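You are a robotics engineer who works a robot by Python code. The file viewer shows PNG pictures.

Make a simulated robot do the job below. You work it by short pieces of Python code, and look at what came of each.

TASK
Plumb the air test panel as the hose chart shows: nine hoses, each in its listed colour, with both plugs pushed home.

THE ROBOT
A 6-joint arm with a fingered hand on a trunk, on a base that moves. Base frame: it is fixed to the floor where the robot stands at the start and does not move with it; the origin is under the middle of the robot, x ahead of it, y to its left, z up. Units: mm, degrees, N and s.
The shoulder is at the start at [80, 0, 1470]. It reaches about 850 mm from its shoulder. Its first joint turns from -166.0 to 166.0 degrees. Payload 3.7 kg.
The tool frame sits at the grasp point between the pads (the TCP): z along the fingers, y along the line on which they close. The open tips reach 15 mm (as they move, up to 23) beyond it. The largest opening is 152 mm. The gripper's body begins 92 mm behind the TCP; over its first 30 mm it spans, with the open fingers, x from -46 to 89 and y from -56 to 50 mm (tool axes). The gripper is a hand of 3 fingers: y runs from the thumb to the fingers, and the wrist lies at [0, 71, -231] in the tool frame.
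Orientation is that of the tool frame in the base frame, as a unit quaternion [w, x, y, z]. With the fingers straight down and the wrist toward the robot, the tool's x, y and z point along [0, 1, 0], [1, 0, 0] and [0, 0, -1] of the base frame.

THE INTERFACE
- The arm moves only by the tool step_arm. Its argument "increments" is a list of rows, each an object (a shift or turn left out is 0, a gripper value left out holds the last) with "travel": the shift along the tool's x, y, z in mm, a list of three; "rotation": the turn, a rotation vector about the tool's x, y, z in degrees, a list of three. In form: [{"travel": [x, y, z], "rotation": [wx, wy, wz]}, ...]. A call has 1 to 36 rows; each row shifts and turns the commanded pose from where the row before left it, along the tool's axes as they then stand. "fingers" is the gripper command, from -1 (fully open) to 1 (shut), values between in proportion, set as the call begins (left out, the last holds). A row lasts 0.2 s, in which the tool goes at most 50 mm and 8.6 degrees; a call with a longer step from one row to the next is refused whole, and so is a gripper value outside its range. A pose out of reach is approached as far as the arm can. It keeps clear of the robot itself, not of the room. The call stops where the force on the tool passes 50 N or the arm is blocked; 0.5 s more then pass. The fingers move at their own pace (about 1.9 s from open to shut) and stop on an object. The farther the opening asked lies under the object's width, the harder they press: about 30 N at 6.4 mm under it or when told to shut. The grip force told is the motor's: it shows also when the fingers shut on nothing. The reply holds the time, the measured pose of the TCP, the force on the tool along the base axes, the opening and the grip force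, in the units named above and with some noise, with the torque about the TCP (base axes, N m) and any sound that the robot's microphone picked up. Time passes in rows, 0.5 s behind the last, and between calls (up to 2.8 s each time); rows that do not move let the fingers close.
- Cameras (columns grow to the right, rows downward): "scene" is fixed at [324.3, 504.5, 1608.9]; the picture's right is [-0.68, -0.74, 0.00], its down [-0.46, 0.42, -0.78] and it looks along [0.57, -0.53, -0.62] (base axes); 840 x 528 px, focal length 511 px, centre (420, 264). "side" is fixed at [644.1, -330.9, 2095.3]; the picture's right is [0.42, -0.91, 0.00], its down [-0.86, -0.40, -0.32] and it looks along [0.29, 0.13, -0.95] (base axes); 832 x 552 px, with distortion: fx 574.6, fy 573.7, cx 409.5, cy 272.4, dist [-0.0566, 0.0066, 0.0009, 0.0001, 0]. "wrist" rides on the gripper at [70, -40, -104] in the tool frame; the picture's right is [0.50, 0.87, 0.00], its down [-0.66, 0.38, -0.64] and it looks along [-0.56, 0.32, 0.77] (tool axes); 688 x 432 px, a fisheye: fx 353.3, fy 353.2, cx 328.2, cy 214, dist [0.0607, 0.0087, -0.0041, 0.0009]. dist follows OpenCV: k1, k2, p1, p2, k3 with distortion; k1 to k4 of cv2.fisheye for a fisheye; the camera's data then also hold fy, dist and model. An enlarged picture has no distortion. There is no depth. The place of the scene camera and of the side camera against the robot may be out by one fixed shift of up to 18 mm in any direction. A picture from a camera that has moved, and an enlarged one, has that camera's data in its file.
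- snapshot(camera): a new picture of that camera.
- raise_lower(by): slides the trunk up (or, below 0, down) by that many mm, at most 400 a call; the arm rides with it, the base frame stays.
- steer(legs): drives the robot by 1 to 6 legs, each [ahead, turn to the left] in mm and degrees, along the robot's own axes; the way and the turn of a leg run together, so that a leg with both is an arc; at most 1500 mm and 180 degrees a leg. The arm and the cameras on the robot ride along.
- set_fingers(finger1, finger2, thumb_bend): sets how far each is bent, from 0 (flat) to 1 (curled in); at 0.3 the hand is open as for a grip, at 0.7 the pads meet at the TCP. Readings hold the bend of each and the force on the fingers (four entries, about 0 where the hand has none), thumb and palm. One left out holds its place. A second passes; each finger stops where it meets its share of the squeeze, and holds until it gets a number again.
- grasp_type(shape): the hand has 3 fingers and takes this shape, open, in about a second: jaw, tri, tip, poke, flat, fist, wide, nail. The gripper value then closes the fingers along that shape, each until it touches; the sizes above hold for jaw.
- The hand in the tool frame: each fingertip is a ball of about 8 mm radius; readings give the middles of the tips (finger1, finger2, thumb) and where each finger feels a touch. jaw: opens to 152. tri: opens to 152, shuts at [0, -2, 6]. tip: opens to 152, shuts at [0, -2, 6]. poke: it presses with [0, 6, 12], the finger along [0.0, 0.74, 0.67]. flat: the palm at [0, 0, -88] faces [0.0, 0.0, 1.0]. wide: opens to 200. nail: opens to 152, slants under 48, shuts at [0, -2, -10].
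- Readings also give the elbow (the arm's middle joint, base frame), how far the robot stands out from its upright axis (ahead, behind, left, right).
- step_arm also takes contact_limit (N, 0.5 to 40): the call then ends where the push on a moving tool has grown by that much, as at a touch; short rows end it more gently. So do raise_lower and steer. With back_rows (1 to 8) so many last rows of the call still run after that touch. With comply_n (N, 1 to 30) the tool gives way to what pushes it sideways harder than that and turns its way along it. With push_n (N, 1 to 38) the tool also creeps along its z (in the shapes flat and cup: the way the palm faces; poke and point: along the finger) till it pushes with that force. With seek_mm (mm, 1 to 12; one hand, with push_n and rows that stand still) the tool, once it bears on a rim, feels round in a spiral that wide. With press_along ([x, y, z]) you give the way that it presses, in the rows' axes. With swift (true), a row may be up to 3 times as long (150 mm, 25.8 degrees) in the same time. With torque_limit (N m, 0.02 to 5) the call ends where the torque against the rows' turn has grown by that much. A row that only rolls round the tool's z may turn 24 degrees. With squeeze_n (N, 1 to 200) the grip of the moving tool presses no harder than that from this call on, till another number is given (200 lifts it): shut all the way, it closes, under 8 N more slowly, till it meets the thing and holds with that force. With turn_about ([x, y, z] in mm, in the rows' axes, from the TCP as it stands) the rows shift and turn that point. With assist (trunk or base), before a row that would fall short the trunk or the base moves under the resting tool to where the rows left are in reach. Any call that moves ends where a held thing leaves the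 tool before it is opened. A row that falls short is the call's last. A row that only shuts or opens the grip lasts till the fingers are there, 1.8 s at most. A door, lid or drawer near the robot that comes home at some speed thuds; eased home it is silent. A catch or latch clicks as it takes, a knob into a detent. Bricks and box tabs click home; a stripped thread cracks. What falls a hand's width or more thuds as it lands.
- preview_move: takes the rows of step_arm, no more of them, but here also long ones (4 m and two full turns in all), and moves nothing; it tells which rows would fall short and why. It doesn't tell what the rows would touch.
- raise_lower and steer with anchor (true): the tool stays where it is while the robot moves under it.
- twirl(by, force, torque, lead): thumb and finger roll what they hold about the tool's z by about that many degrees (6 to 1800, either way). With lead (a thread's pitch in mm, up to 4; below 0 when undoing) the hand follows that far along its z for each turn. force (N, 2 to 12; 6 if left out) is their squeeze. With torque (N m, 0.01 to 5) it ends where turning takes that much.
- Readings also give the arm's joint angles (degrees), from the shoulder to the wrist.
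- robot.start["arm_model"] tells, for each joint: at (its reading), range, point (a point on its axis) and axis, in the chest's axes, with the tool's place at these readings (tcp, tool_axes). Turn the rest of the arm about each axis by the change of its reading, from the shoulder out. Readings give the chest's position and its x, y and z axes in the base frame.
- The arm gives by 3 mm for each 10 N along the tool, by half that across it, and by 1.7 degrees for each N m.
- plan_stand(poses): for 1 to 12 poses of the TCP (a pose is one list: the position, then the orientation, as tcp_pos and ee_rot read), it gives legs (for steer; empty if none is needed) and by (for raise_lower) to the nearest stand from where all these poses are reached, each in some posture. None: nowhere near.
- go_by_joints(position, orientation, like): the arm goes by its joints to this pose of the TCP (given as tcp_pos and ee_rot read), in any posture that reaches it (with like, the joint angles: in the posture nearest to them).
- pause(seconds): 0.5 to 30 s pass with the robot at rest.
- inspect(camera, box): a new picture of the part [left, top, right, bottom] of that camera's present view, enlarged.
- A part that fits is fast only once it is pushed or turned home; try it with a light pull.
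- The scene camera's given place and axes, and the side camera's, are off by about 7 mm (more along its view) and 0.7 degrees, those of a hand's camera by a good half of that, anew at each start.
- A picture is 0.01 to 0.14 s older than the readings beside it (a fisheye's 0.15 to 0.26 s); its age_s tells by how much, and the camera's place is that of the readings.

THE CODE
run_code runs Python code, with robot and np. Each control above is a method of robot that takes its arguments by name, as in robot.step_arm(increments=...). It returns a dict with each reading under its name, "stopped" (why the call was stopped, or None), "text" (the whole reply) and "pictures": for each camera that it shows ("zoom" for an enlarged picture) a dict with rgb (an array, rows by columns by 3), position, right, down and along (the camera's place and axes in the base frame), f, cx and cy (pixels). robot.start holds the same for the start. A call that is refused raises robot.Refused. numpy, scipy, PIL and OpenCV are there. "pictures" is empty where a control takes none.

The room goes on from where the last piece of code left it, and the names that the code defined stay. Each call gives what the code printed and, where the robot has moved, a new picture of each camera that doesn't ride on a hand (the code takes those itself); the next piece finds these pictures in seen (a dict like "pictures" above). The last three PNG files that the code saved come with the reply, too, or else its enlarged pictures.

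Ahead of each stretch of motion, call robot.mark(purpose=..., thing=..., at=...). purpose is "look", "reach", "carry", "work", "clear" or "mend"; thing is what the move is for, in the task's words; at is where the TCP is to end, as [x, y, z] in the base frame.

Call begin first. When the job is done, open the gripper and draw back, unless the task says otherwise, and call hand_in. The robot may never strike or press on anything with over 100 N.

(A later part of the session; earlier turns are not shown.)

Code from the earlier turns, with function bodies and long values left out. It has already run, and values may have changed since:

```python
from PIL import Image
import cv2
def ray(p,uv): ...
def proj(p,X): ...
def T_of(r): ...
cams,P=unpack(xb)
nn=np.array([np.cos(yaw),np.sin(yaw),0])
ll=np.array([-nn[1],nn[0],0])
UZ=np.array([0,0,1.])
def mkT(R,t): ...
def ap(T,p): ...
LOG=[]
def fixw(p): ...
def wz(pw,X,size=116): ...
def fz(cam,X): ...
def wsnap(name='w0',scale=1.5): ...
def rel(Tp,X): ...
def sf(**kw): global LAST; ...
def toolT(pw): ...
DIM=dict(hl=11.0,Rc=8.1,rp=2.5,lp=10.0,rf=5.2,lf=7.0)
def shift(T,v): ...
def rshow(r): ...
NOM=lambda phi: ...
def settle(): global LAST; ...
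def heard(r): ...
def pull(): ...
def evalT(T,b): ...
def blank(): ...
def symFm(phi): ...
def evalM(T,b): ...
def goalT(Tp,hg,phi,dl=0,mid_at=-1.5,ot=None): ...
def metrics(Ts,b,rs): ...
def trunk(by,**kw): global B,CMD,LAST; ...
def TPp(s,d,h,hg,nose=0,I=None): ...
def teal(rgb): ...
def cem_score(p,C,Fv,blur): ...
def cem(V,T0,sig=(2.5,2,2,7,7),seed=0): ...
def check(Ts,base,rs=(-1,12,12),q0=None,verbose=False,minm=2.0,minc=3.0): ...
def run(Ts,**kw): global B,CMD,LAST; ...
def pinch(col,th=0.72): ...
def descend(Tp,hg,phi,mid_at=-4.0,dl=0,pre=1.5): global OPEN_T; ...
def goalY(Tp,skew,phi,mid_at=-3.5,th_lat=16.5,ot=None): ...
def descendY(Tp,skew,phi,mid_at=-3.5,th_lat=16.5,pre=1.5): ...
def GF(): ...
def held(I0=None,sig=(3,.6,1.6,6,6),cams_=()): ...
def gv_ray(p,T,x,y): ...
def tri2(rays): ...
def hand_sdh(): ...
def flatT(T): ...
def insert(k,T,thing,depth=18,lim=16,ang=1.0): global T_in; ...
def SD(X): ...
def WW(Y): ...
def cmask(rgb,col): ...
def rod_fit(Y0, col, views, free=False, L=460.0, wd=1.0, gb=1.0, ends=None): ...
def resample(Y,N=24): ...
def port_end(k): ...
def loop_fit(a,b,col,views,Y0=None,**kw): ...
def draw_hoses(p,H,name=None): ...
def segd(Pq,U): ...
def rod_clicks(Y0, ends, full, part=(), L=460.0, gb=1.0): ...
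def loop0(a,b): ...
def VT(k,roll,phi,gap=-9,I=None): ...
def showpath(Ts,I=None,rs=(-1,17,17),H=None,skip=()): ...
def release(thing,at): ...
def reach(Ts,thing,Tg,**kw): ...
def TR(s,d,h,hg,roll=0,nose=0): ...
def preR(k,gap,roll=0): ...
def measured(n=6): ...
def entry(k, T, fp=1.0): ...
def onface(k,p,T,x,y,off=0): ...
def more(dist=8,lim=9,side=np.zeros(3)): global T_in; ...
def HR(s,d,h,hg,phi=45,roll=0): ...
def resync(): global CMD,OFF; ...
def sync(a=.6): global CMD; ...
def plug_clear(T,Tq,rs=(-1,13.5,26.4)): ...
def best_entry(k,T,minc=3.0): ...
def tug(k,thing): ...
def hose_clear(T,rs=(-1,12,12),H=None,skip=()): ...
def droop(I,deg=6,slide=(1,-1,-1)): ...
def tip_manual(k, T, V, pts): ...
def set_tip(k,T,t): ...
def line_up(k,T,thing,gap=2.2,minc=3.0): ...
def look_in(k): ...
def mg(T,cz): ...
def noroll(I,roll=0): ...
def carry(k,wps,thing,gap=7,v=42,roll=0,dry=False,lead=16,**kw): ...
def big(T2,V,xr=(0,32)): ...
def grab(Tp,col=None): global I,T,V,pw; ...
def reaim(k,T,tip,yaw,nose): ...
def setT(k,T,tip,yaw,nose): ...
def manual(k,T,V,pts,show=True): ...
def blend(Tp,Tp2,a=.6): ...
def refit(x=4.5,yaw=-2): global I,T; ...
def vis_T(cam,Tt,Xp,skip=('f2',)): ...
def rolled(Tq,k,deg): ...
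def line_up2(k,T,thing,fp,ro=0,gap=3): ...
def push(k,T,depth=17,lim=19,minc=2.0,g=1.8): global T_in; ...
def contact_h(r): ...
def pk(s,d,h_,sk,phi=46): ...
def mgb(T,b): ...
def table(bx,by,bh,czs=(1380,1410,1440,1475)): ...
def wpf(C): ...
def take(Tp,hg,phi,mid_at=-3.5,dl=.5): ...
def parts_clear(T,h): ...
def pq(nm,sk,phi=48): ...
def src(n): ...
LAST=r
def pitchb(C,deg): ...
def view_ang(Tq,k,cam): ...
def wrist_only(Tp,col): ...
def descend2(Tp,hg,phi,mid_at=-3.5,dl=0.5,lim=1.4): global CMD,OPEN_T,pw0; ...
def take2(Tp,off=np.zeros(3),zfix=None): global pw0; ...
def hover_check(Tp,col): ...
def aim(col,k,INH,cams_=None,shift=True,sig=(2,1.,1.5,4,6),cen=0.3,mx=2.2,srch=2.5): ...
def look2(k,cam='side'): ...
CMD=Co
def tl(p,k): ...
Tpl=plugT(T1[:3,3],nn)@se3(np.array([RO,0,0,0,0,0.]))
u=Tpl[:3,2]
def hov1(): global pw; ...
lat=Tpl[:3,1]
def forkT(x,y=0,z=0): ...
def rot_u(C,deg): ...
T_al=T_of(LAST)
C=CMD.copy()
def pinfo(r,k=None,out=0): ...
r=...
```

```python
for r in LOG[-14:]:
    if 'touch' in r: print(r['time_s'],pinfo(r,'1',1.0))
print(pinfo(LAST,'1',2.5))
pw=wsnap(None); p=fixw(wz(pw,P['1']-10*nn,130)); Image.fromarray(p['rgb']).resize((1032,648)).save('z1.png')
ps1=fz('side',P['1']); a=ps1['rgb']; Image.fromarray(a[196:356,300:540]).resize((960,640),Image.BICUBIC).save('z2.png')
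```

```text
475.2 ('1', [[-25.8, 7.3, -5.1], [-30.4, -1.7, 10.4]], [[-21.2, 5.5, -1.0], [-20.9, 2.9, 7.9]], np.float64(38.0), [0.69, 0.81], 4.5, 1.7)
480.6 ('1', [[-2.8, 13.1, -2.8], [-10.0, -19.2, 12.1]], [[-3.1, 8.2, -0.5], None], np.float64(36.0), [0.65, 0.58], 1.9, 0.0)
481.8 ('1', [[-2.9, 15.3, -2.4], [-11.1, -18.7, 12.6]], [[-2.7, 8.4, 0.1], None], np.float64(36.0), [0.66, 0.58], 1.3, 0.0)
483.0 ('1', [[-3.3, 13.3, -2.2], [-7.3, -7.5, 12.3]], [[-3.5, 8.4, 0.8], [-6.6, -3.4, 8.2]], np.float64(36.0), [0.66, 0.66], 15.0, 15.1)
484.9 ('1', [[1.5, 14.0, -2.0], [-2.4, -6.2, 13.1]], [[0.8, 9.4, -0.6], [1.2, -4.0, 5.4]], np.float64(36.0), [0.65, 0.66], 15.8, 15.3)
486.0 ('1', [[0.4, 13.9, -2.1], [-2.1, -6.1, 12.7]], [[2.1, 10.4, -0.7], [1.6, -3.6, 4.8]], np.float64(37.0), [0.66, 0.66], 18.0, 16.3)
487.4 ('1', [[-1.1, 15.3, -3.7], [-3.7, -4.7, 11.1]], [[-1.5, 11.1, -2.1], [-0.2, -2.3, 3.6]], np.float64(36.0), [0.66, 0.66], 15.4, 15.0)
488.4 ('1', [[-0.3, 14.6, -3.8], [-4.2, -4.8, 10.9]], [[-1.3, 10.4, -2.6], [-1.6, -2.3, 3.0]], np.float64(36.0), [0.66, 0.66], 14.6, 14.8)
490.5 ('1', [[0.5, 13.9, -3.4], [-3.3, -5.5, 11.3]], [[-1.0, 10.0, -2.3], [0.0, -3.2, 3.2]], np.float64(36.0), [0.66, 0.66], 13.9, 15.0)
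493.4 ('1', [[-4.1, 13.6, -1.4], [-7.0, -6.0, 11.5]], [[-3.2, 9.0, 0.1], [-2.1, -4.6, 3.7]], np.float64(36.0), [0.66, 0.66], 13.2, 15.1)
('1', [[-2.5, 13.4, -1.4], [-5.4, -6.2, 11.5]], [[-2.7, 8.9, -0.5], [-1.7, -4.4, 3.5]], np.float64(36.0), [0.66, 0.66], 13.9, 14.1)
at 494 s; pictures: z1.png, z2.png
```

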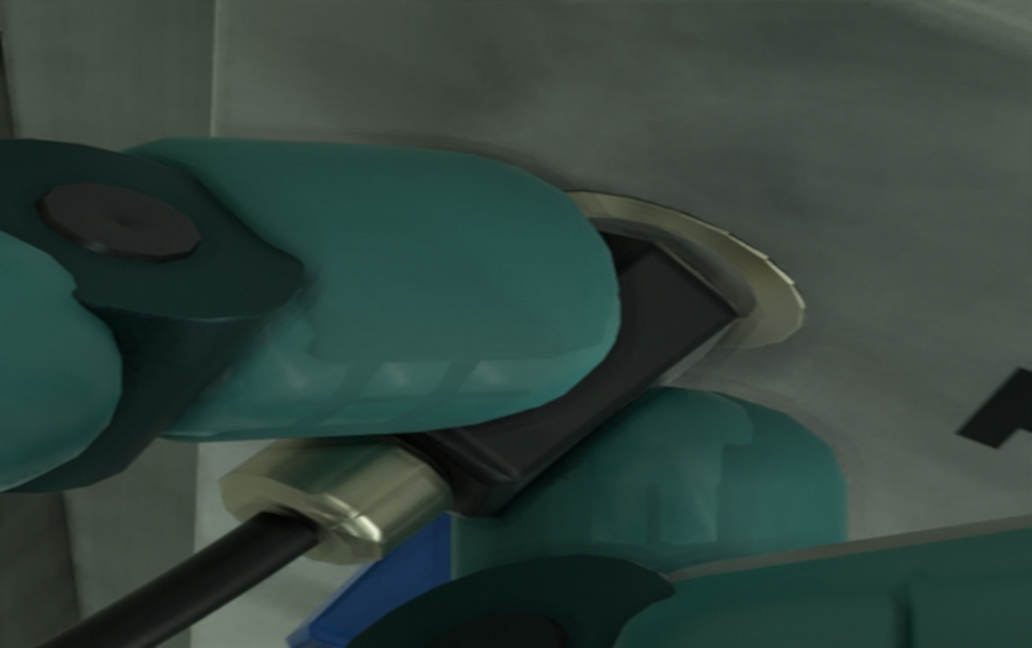

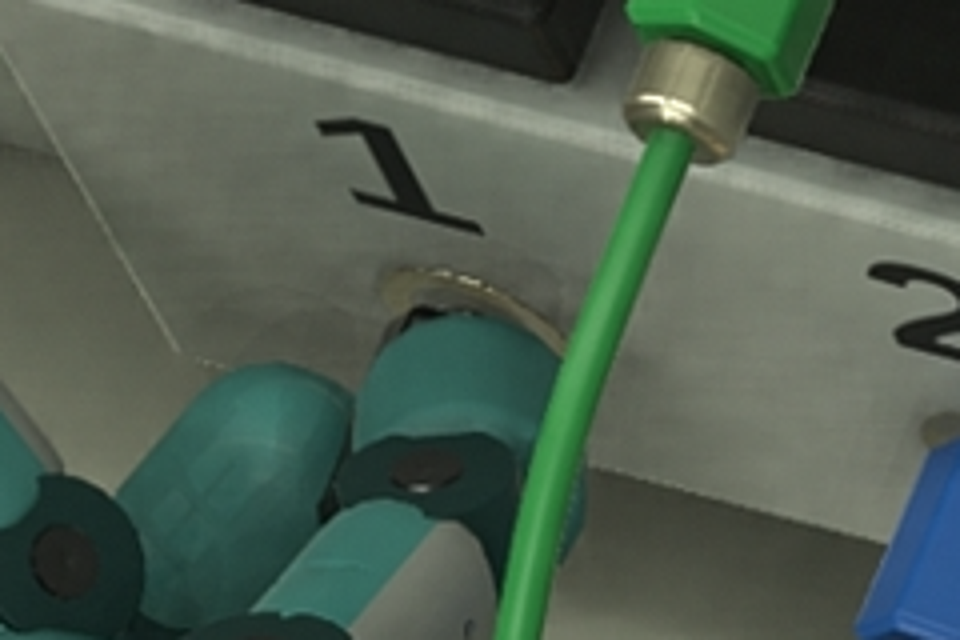

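```python
print(DIM)
pw=wsnap(None); pz=fixw(wz(pw,P['1']-12*nn,120)); im=pz['rgb']; print(im.shape,pz['f'],pz['cx'],pz['cy'])
g=(np.clip((im/255.)**.6*1.25,0,1)*255).astype(np.uint8)
c=proj(pz,P['1']-14*nn); print(c)
x0,y0=int(c[0]-260),int(c[1]-190); x0=max(0,x0);y0=max(0,y0)
crop_=cv2.resize(g[y0:y0+380,x0:x0+520],None,fx=2.2,fy=2.2,interpolation=cv2.INTER_CUBIC)
for x in range((x0//50+1)*50,x0+520,50): cv2.putText(crop_,str(x),(int((x-x0)*2.2),22),0,.5,(255,0,255),1); cv2.line(crop_,(int((x-x0)*2.2),0),(int((x-x0)*2.2),10),(255,0,255),1)
for y in range((y0//50+1)*50,y0+380,50): cv2.putText(crop_,str(y),(12,int((y-y0)*2.2)),0,.5,(255,0,255),1); cv2.line(crop_,(0,int((y-y0)*2.2)),(10,int((y-y0)*2.2)),(255,0,255),1)
Image.fromarray(crop_).save('z1.png'); print(x0,y0,crop_.shape)
```

```text
{'hl': 11.0, 'Rc': 8.1, 'rp': 2.5, 'lp': 10.0, 'rf': 5.2, 'lf': 7.0}
(688, 688, 3) 1981.9 408.9 454.1
[330.02 367.86]
70 177 (836, 1144, 3)
at 494 s; pictures: z1.png
```

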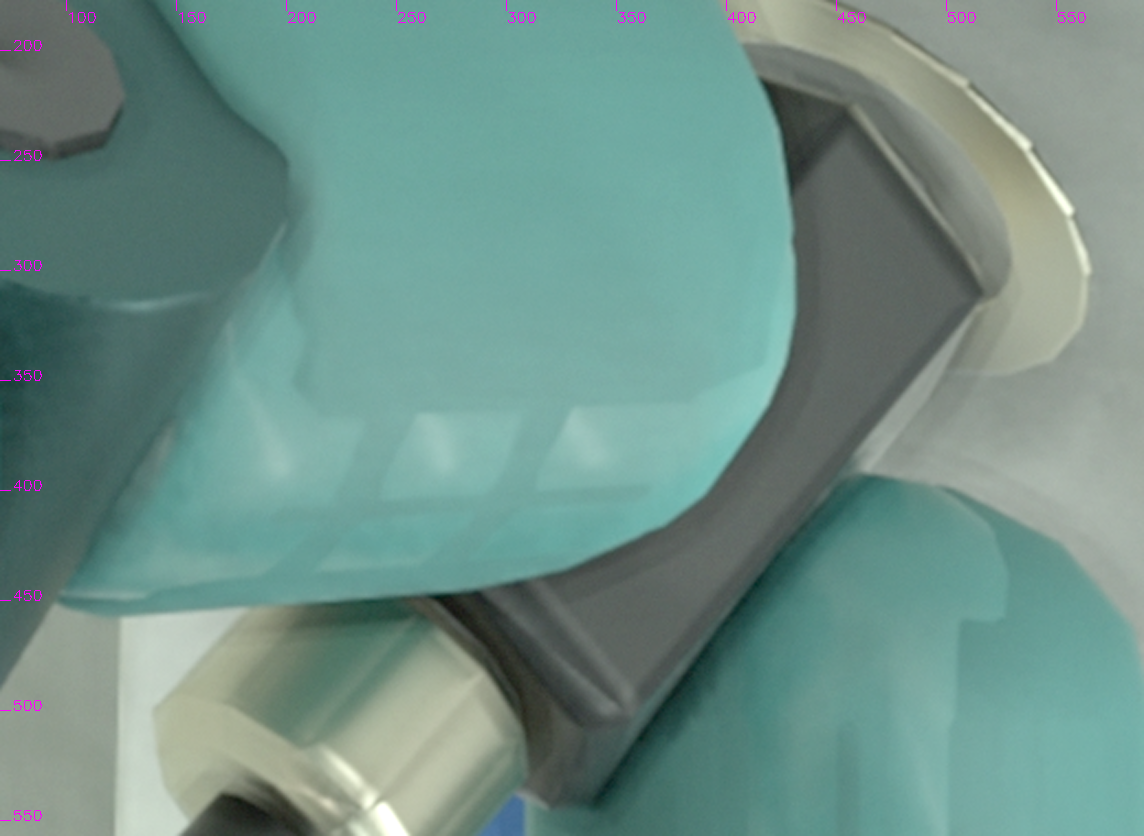

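```python
from scipy.optimize import least_squares
cv_=lambda a:np.array(a,float)/2.2+[70,177]
rim=cv_([(893,27),(968,83),(1030,147),(1073,212),(1089,272),(1084,320),(1053,360),(1005,375)])
def rimres(x):
    c=P['1']+x[0]*lat+x[1]*u+x[3]*nn; out=[]
    for q in rim:
        o,d=ray(pz,q); X=o+d*((c-o)@nn)/(d@nn); out.append(np.linalg.norm(X-c)-x[2])
    return np.r_[out,x[3]*.3]
s_=least_squares(rimres,[0,0,9,0]); print('collar',s_.x.round(2),s_.fun.round(2))
cc=P['1']+s_.x[0]*lat+s_.x[1]*u+s_.x[3]*nn
pts=cv_([(983,297),(850,107),(632,700),(597,800)])
def ppose(x):
    f=nn+np.tan(np.radians(x[3]))*lat+np.tan(np.radians(x[4]))*u; f/=np.linalg.norm(f); y=lat-f*(lat@f); y/=np.linalg.norm(y)
    return mkT(np.array([f,y,np.cross(f,y)]).T,cc+x[0]*nn+x[1]*lat+x[2]*u)
def hv(x,a): a=np.radians(a); return [x,8.1*np.cos(a),8.1*np.sin(a)]
def res_(x):
    T=ppose(x); M=np.array([hv(10,x[5]),hv(10,x[5]+60),hv(-10,x[5]),hv(-10,x[5]-60)])
    tip=ap(T,[19,0,0])-cc
    return np.r_[(proj(pz,ap(T,M))-pts).ravel()/2,tip@lat/.6,tip@u/.6]
print(np.cross(nn,lat)@u)
o=least_squares(res_,[-14,0,0,0,0,30]); print(o.x.round(1),o.fun.round(1)); Tq=ppose(o.x)
im2=g.copy()
for a in range(6):
    for A_,B_ in((hv(10,o.x[5]+60*a),hv(-10,o.x[5]+60*a)),(hv(10,o.x[5]+60*a),hv(10,o.x[5]+60*a+60)),(hv(-10,o.x[5]+60*a),hv(-10,o.x[5]+60*a+60))):
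        q=proj(pz,ap(Tq,np.array([A_,B_]))); cv2.line(im2,tuple(q[0].astype(int)),tuple(q[1].astype(int)),(255,255,0),1)
c_=np.radians(np.arange(0,360,10))
for x,r_ in((-17.3,5.2),(-11,5.2),(-18,2)):
    for q in proj(pz,ap(Tq,np.stack([np.full(36,x),r_*np.cos(c_),r_*np.sin(c_)],1))): cv2.circle(im2,tuple(q.astype(int)),1,(255,0,255),-1)
Image.fromarray(im2).resize((900,900)).save('z1.png')
print('tips in plug frame',rel(Tq,ap(toolT(pw),np.array(LAST['fingertips'][1:]))).round(1))
```

```text
collar [-2.76  0.32  9.82 -0.  ] [ 0.01 -0.03 -0.    0.07 -0.03 -0.04  0.03 -0.   -0.  ]
1.0000000000000002
[  -6.8   -5.2   -8.4   26.9   41.4 -171.5] [-1.   0.2 -3.1  8.8  1.  -2.6  2.5 -6.   2.6  5.6]
tips in plug frame [[ 0.5 -6.4 16.4]
 [ 8.5 15.5 20.5]]
at 494 s; pictures: z1.png
```

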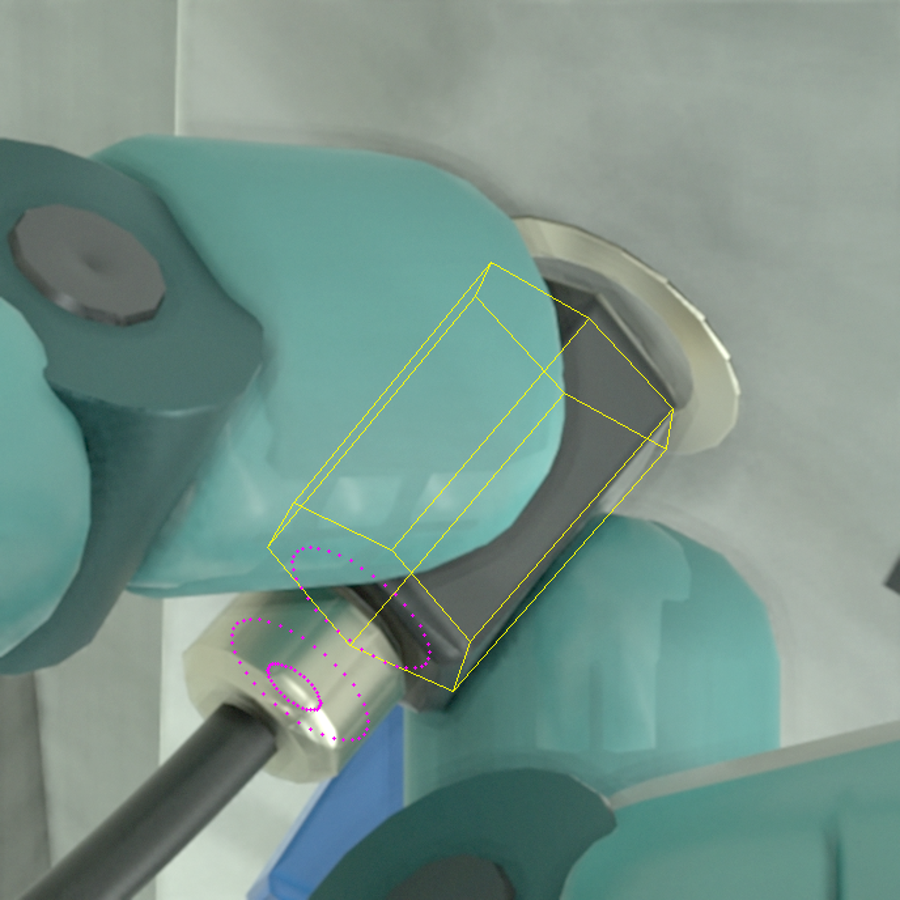

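```python
fc=np.array([252,720])*688/900
best=None
for sg in(1,-1):
  for a0 in range(0,360,30):
    def res_(x):
        T=ppose(x); M=np.array([hv(10,x[5]),hv(10,x[5]+60*sg),hv(-10,x[5]),hv(-10,x[5]-60*sg),[-18,0,0]])
        tip=ap(T,[19,0,0])-cc
        return np.r_[(proj(pz,ap(T,M))-np.vstack([pts,fc])).ravel()/2,tip@lat/.6,tip@u/.6]
    o=least_squares(res_,[-14,0,0,0,0,a0])
    if best is None or o.cost<best[0].cost: best=(o,sg)
o,sg=best; print(sg,o.x.round(1),o.fun.round(1)); Tq=ppose(o.x)
def wire(g,Tq,a0,pz):
    im2=g.copy()
    for a in range(6):
        for A_,B_ in((hv(10,a0+60*a),hv(-10,a0+60*a)),(hv(10,a0+60*a),hv(10,a0+60*a+60)),(hv(-10,a0+60*a),hv(-10,a0+60*a+60))):
            q=proj(pz,ap(Tq,np.array([A_,B_]))); cv2.line(im2,tuple(q[0].astype(int)),tuple(q[1].astype(int)),(255,255,0),1)
    c_=np.radians(np.arange(0,360,10))
    for x,r_ in((-17.3,5.2),(-11,5.2),(-18,2)):
        for q in proj(pz,ap(Tq,np.stack([np.full(36,x),r_*np.cos(c_),r_*np.sin(c_)],1))): cv2.circle(im2,tuple(q.astype(int)),1,(255,0,255),-1)
    return im2
Image.fromarray(wire(g,Tq,o.x[5],pz)).resize((900,900)).save('z1.png')
print('tips in plug frame',rel(Tq,ap(toolT(pw),np.array(LAST['fingertips'][1:]))).round(1),rel(Tq,ap(toolT(pw),np.array(LAST['touch'][1:]))).round(1))
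print('lat',np.array([lat@ll,lat@UZ]).round(2),'u',np.array([u@ll,u@UZ]).round(2),'cam dir',rel(Tq,pz['position']).round(0))
```

```text
-1 [-12.4   0.8  -0.7  -5.    2.1 465.8] [ 1.3 -1.5 -1.4 -1.2 -0.4  2.7 -1.6  2.8  2.  -3.1 -1.3  0. ]
tips in plug frame [[ -2.  -12.1   6.5]
 [ -6.7  10.9   9.5]] [[-2.6 -7.6  5.3]
 [-2.9  6.1  2.9]]
lat [ 0.72 -0.69] u [0.69 0.72] cam dir [-66.  70. 107.]
at 494 s; pictures: z1.png
```

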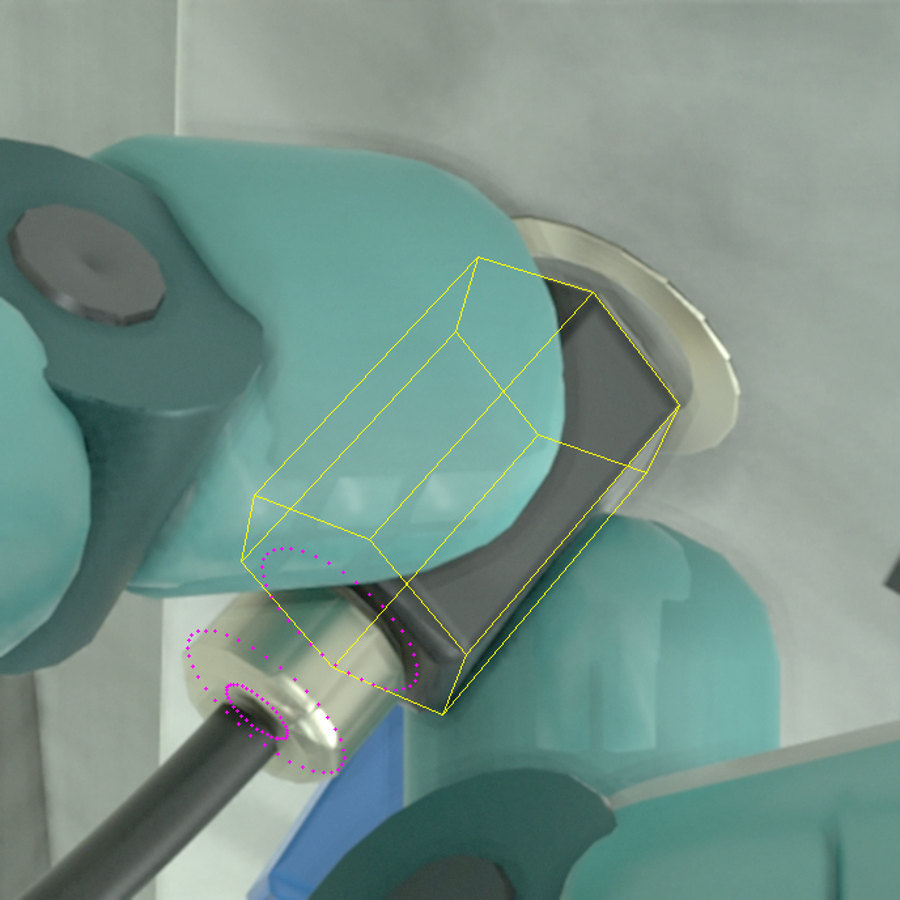

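```python
C=CMD.copy()
r=run([shift(C,-nn*a+(UZ*2.2-ll*.2)*min(1,b)) for a,b in((.3,.4),(.8,.8),(1.6,1),(2.6,1),(3.6,1),(4.6,1),(5.6,1),(6.5,1))],contact_limit=5.5); rshow(r); settle(); resync()
print('moved',((T_of(LAST)[:3,3]-T_al[:3,3])@np.array([nn,ll,UZ]).T).round(1),np.round(np.array(LAST['mean force'])@np.array([nn,ll,UZ]).T,1))
hov1()
```

```text
STOPPED stopped in row 8: the force on the tool changed by as much as was asked; the commanded pose now lies on the row's line, as far along as the tool got
stop: stopped in row 8: the force on the tool changed by as much a | F(n,l,z) [ 1.87 -1.07 -0.9 ] | grip 12.1 15.5 | tips [[-12.7, 6.5, 6.1], [0.0, -11.7, 1.9]] | ['touch: [-, [-9.8, 1.4, 7.0], [-5.5, -10.0, 9.9]]']
offset [0. 0. 0.] [-0.  -0.   0.1]
moved [-5.   2.   1.2] [ 2.9 -0.7 -2.4]
read [[-5.1, -13.6, 6.4], [-7.7, 8.6, 10.1]]
cam [[-4.1, -13.8, 8.4], [-6.7, 8.3, 12.0]]
cmd [[-5.1, -13.6, 6.4], [-7.7, 8.6, 10.1]]
port off [2.72 3.18]
at 496 s; pictures: scene, side, w0.png, m1.png
```

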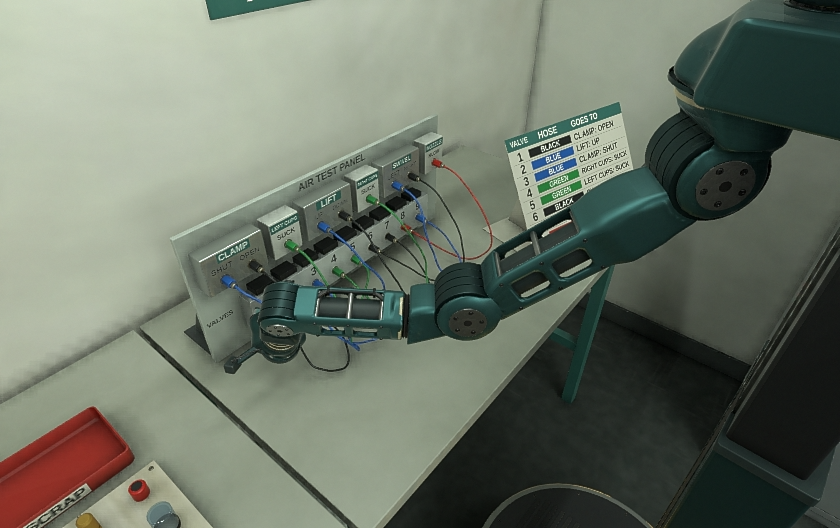

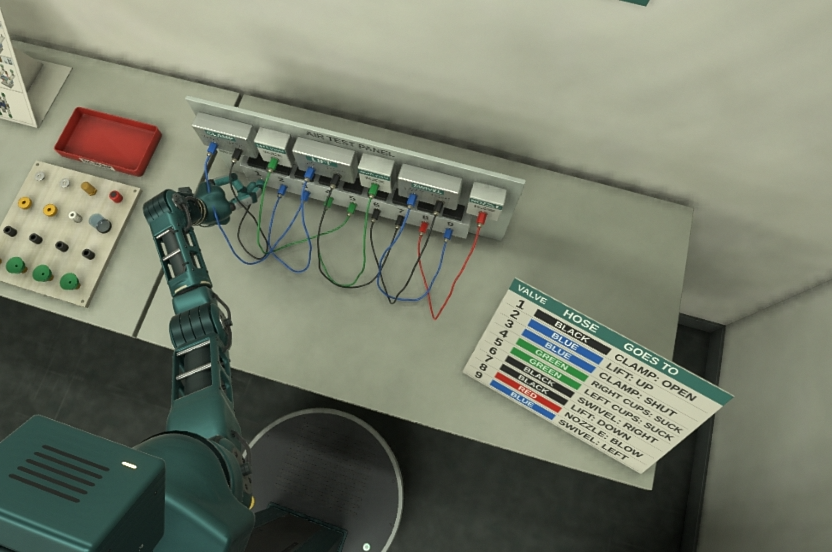

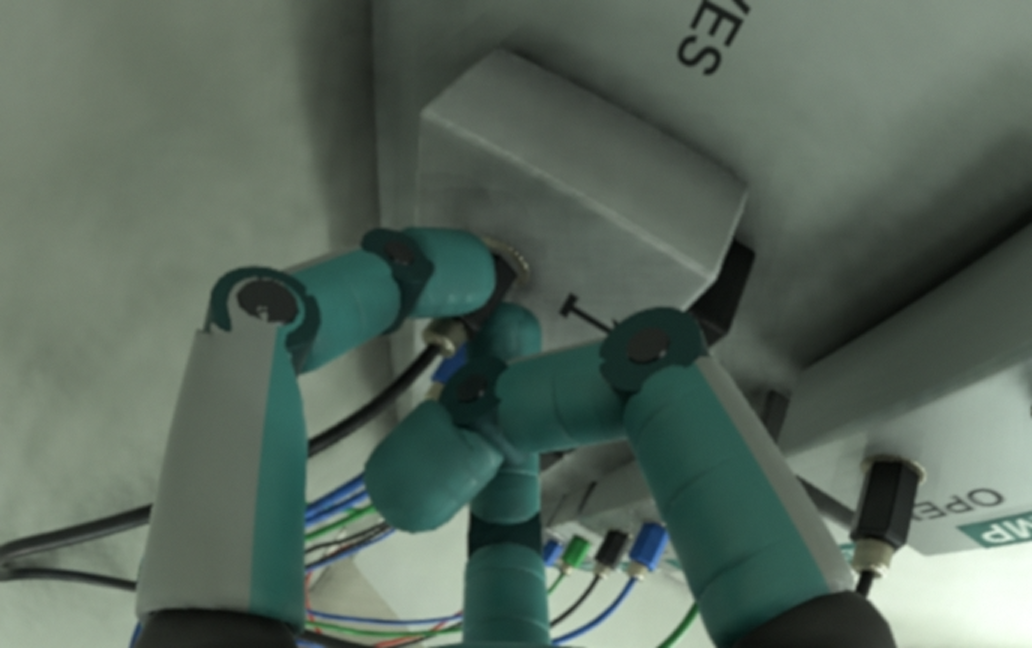

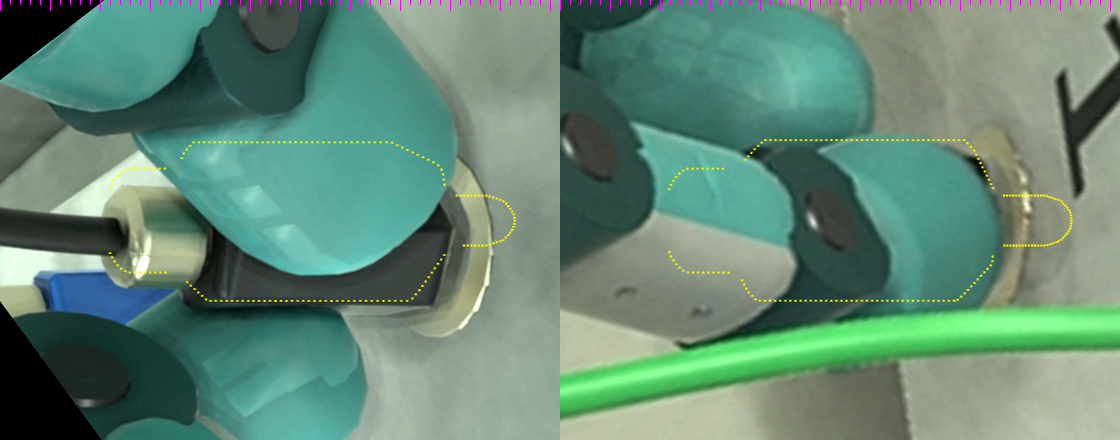

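```python
robot.mark(purpose='mend',thing='take the black plug in valve 1 deeper in the fingers',at=[float(a) for a in (T_of(LAST)[:3,3]+nn*3-u*4+lat*1.4)])
r=sf(finger2=0.65,thumb_bend=0.58); rshow(r); settle(); resync()
hov1()
def bigw(name='z1.png'):
    global pz,g
    pz=fixw(wz(pw,P['1']-13*nn,130)); im=pz['rgb']
    g=(np.clip((im/255.)**.6*1.25,0,1)*255).astype(np.uint8)
    Image.fromarray(g).resize((1032,1032),Image.BICUBIC).save(name)
bigw()
```

```text
stop:  | F(n,l,z) [ 0.31  0.76 -0.4 ] | grip 0.1 0.0 | tips [[-16.5, 8.8, 6.4], [-0.6, -25.9, 1.1]] | ['mean force: [0.55, 0.1, -0.46]']
offset [-1.5  0.1  1.2] [ 0.  -0.2  0. ]
read [[-7.6, -18.2, 5.5], [-14.4, 19.7, 5.1]]
cam [[-8.6, -18.4, 7.2], [-15.3, 19.5, 6.8]]
cmd [[-6.1, -17.5, 4.6], [-12.9, 20.4, 4.2]]
port off [-5.48  2.77]
at 498 s; pictures: scene, side, w0.png, m1.png, z1.png
```

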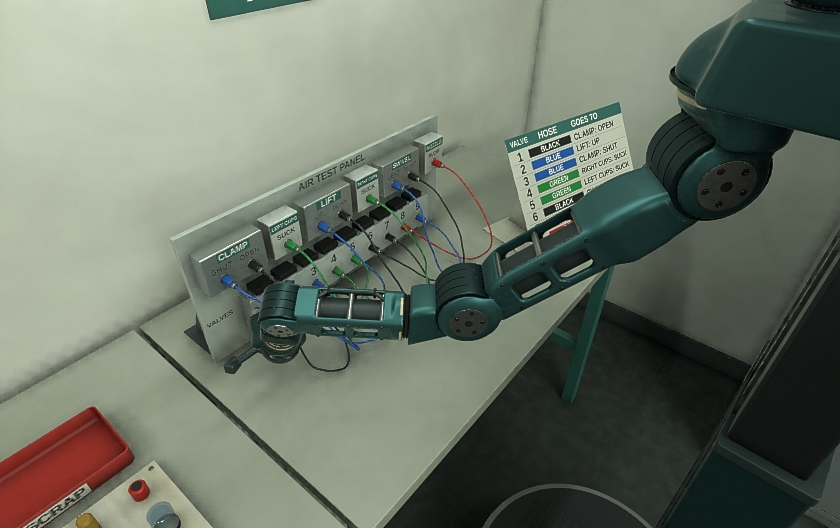

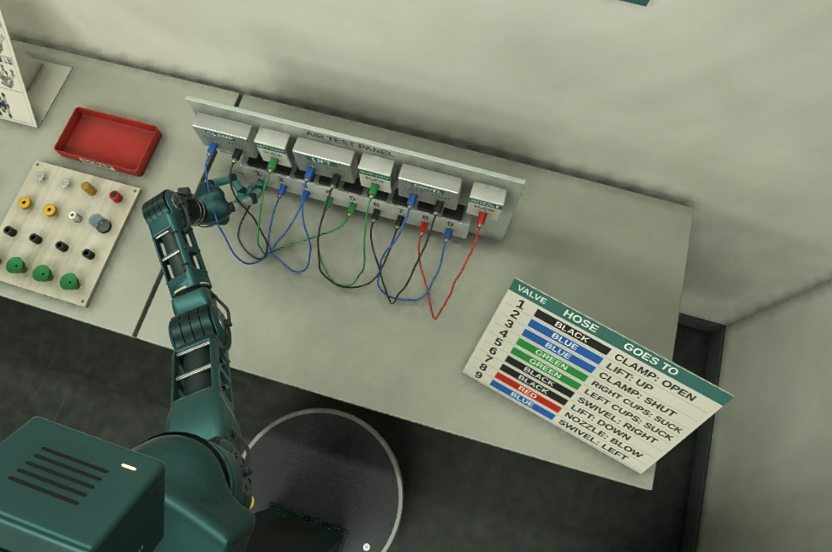

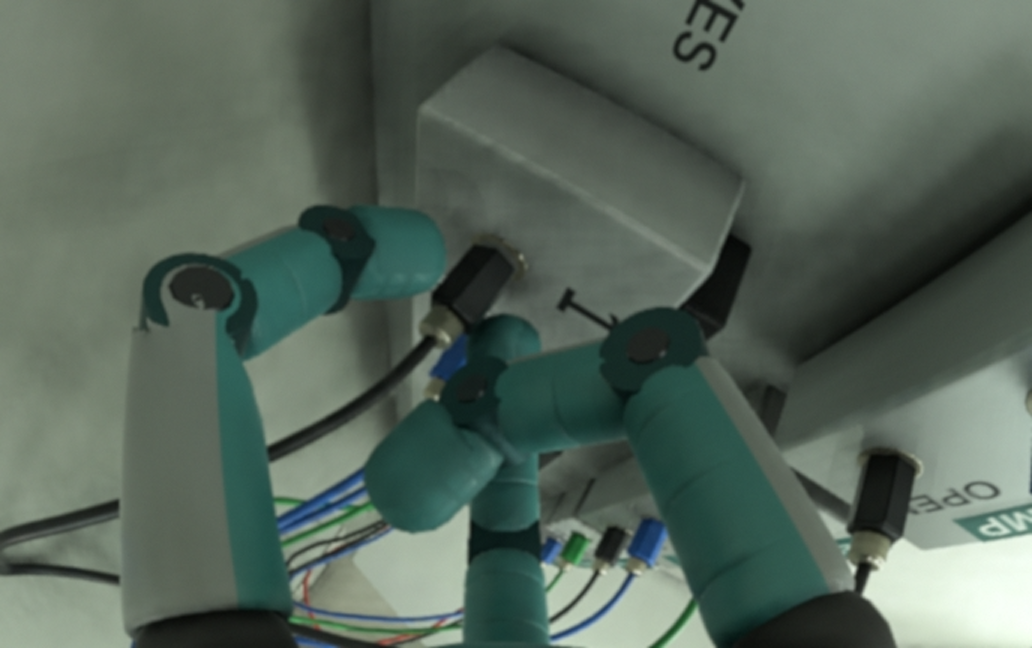

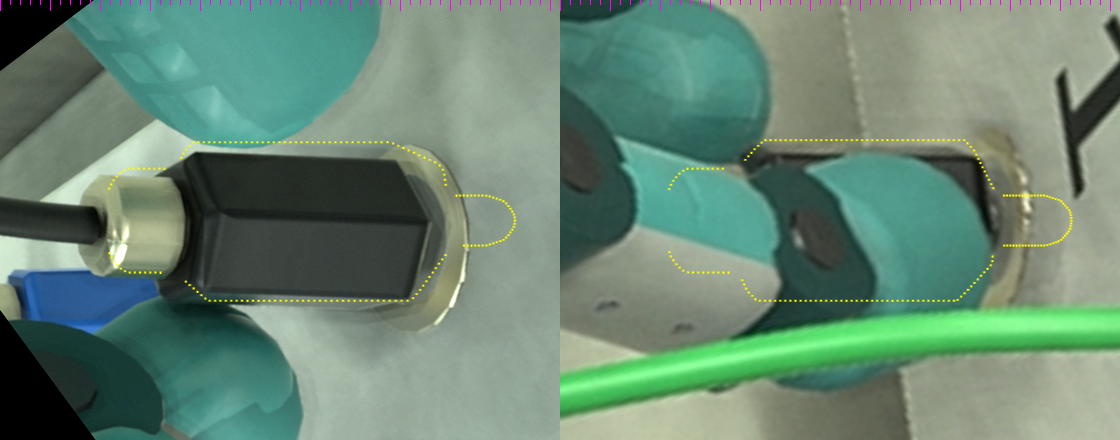

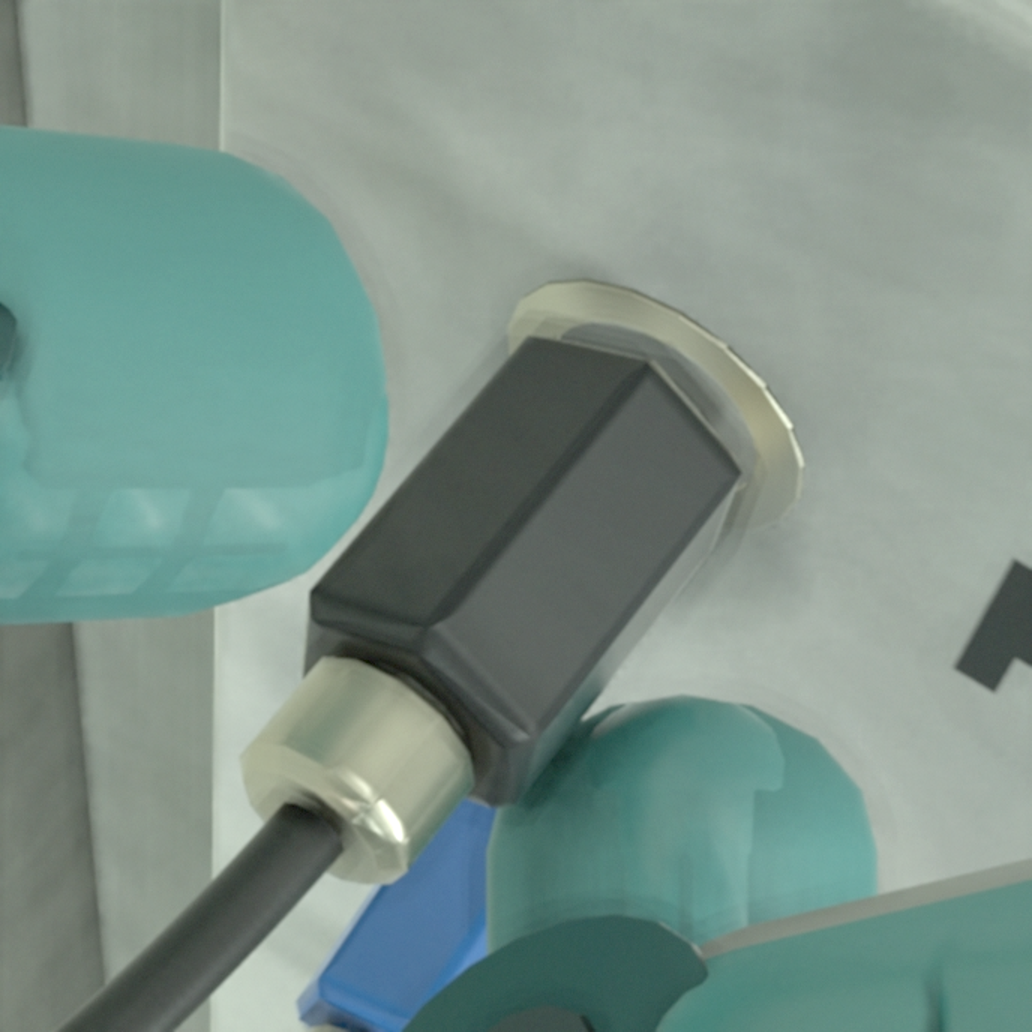

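```python
def fitplug(pz,rim,vert,fc,k='1'):
    def rimres(x):
        c=P[k]+x[0]*lat+x[1]*u; out=[]
        for q in rim:
            o,d=ray(pz,q); X=o+d*((c-o)@nn)/(d@nn); out.append(np.linalg.norm(X-c)-x[2])
        return np.r_[out,(x[2]-9.9)*.5]
    s_=least_squares(rimres,[0,0,9]); print('collar',s_.x.round(2),np.abs(s_.fun).max().round(2))
    global cc
    cc=P[k]+s_.x[0]*lat+s_.x[1]*u
    def res_(x):
        T=ppose(x); M=np.array([hv(xx,x[5]+60*j) for xx,j,_ in vert]+[[-18,0,0]])
        tip=ap(T,[17,0,0])-cc
        return np.r_[(proj(pz,ap(T,M))-np.vstack([[q for _,_,q in vert],fc])).ravel()/2,tip@lat/.3,tip@u/.3]
    o=least_squares(res_,[-14,0,0,0,0,45]); print(o.x.round(1),o.fun.round(1)); return ppose(o.x),o.x
q_=lambda *a:np.array(a,float)/1.5
Tq,xq=fitplug(pz,q_((507,335),(518,303),(545,284),(585,279),(633,289),(685,313),(726,343),(766,384),(793,426),(805,465),(799,497),(780,522)),
 [(10,-1,q_(530,337)),(10,0,q_(651,361)),(10,1,q_(742,472)),(-10,-1,q_(311,596)),(-10,0,q_(434,626)),(-10,1,q_(530,738))],q_(313,815))
Image.fromarray(wire(g,Tq,xq[5],pz)).resize((1032,1032)).save('z1.png')
print('tips in plug frame',rel(Tq,ap(toolT(pw),np.array(LAST['fingertips'][1:]))).round(1))
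```

```text
collar [-3.68 -1.91  9.76] 0.13
[-13.4   0.9  -0.   -2.3   1.3  44.7] [-0.4 -0.  -1.7  1.7 -0.7  1.4 -0.  -2.3 -2.   0.8  0.8  0.8  3.6 -2.2  0.6  1.2]
tips in plug frame [[ -7.3 -14.9   8.5]
 [-15.5  22.8   8.3]]
at 498 s; pictures: z1.png
```

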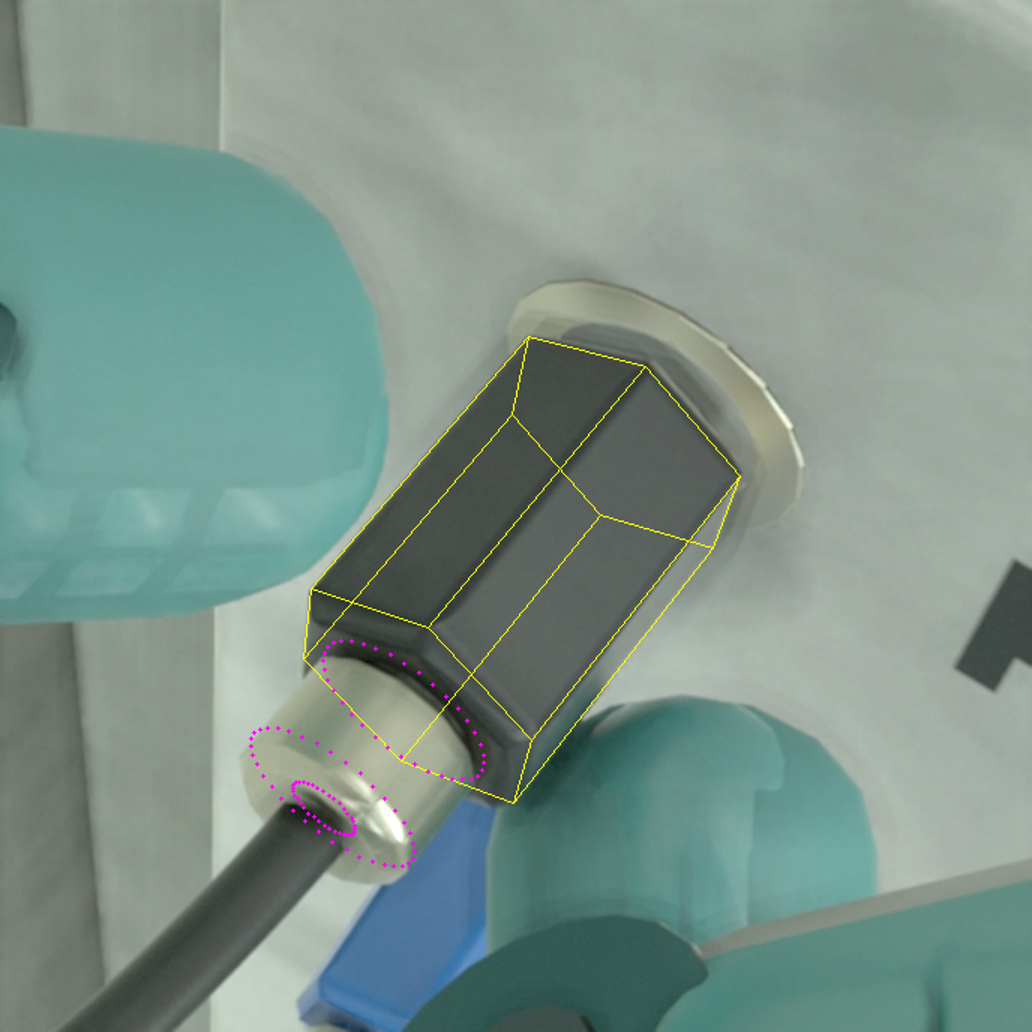

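```python
C=CMD.copy(); d_=nn*3.5+lat*1.2-u*5.3
r=run([shift(C,d_*a) for a in(.3,.7,1,1)],contact_limit=3.5); rshow(r); settle(); resync(); print(LAST.get('touch'),LAST['mean force'])
hov1()
```

```text
stop:  | F(n,l,z) [ 0.4  -0.06 -0.4 ] | grip 0.4 0.0 | tips [[-16.5, 8.8, 6.4], [-0.6, -25.9, 1.1]] | ['touch: [-, [-13.0, 2.1, 7.3], -]']
offset [-1.   0.5  2.3] [ 0.1 -0.  -0.1]
[None, [-12.5, 2.3, 6.7], None] [-0.17, -0.21, 0.26]
read [[-3.6, -17.5, 1.3], [-10.4, 20.4, 1.0]]
cam [[-4.8, -16.7, 0.7], [-11.6, 21.2, 0.3]]
cmd [[-2.6, -16.3, -0.7], [-9.4, 21.6, -1.1]]
port off [-5.9   1.49]
at 500 s; pictures: scene, side, w0.png, m1.png
```

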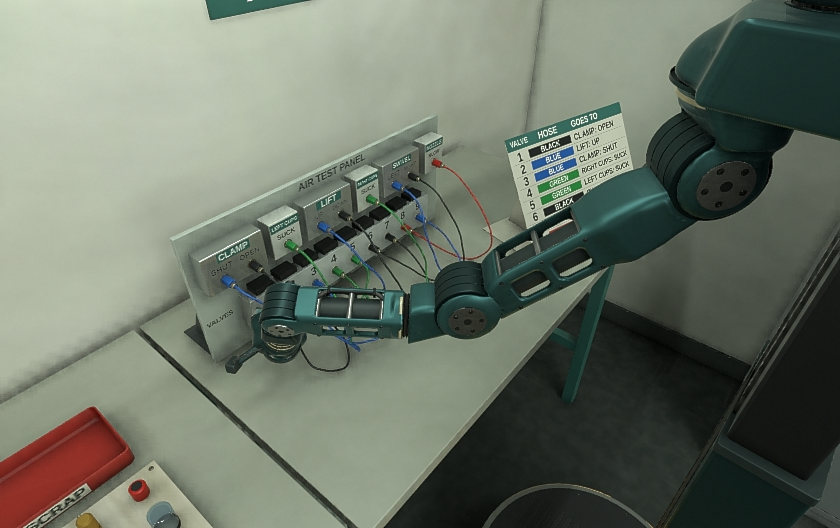

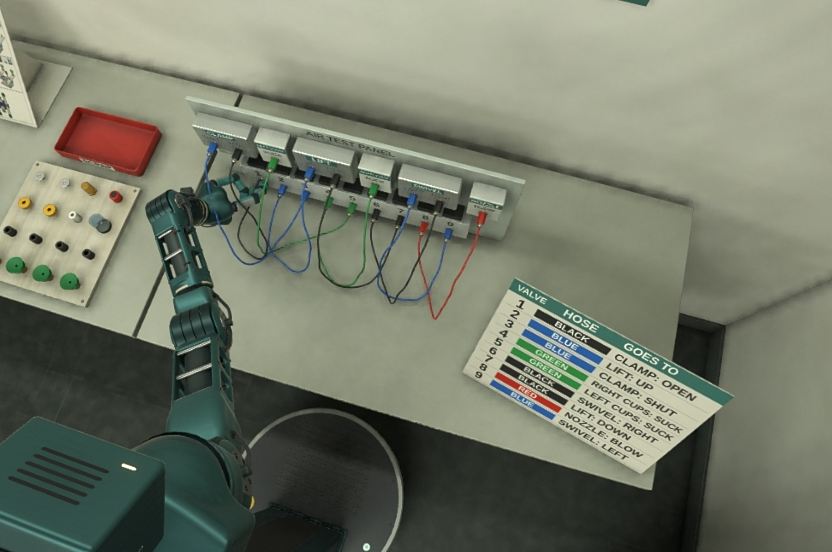

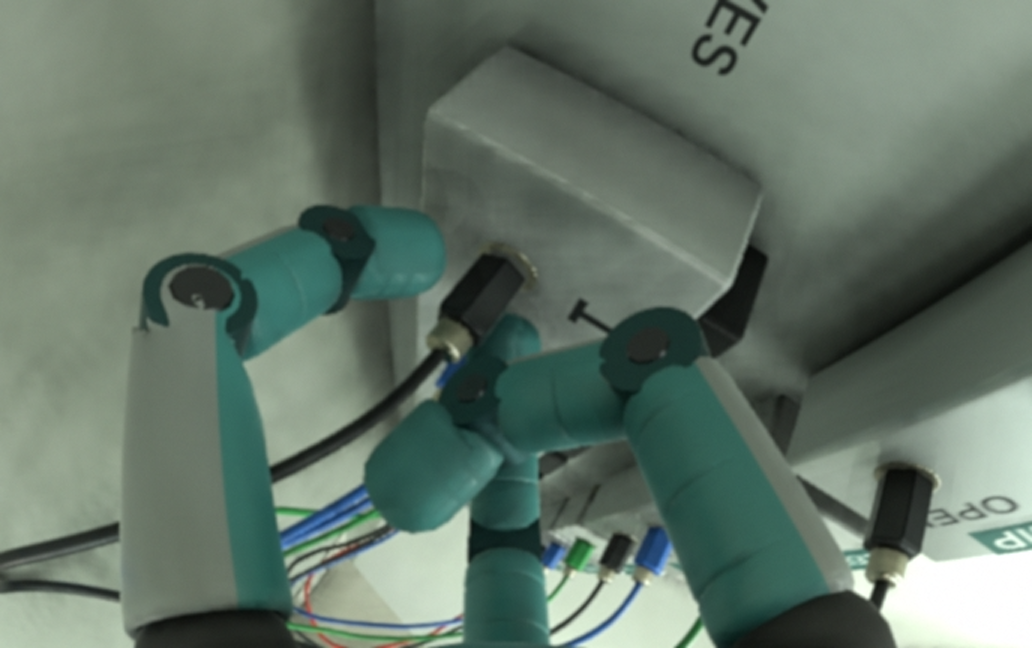

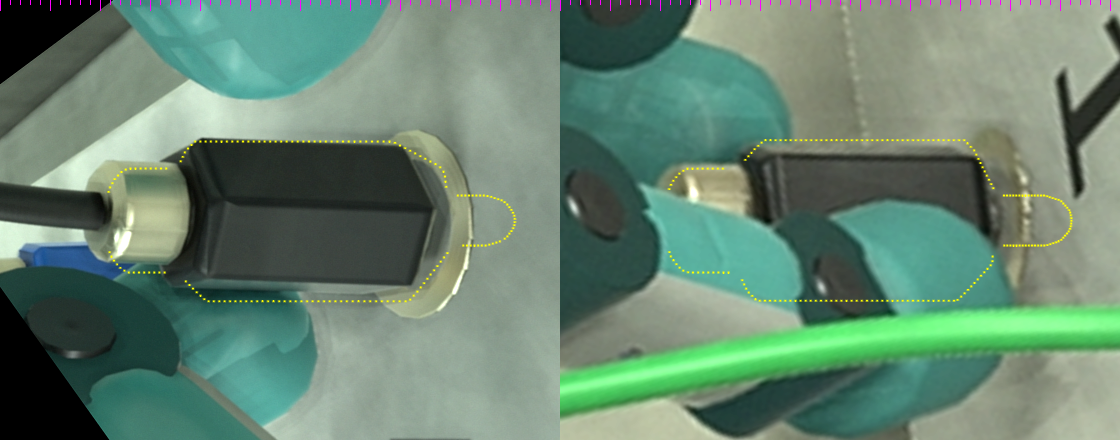

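```python
bigw(); print(np.linalg.inv(Tpl)[:3,:3]@T_of(LAST)[:3,:3])
th=[(r['bend'][2],r['fingertips'][2],r['finger forces'][4]) for r in LOG if 'bend' in r and .6<r['bend'][2]<.71 and r['finger forces'][4]<.5]; print(th[:20])
```

```text
[[ 0.51  0.3   0.81]
 [ 0.51 -0.86 -0.  ]
 [ 0.69  0.42 -0.59]]
[(0.62, [0.5, -15.9, -1.8], 0.3), (0.62, [0.5, -15.9, -1.8], 0.1), (0.67, [0.6, -13.0, 3.5], 0.1), (0.67, [0.6, -13.0, 3.5], 0.0), (0.67, [0.5, -11.4, 1.1], 0.1), (0.67, [-0.2, -11.3, 2.6], 0.0), (0.61, [0.3, -20.9, 1.4], 0.0), (0.61, [0.3, -19.7, 1.4], 0.0), (0.67, [0.1, -10.7, 0.9], 0.0), (0.67, [0.1, -10.7, 0.9], 0.0)]
at 500 s; pictures: z1.png
```

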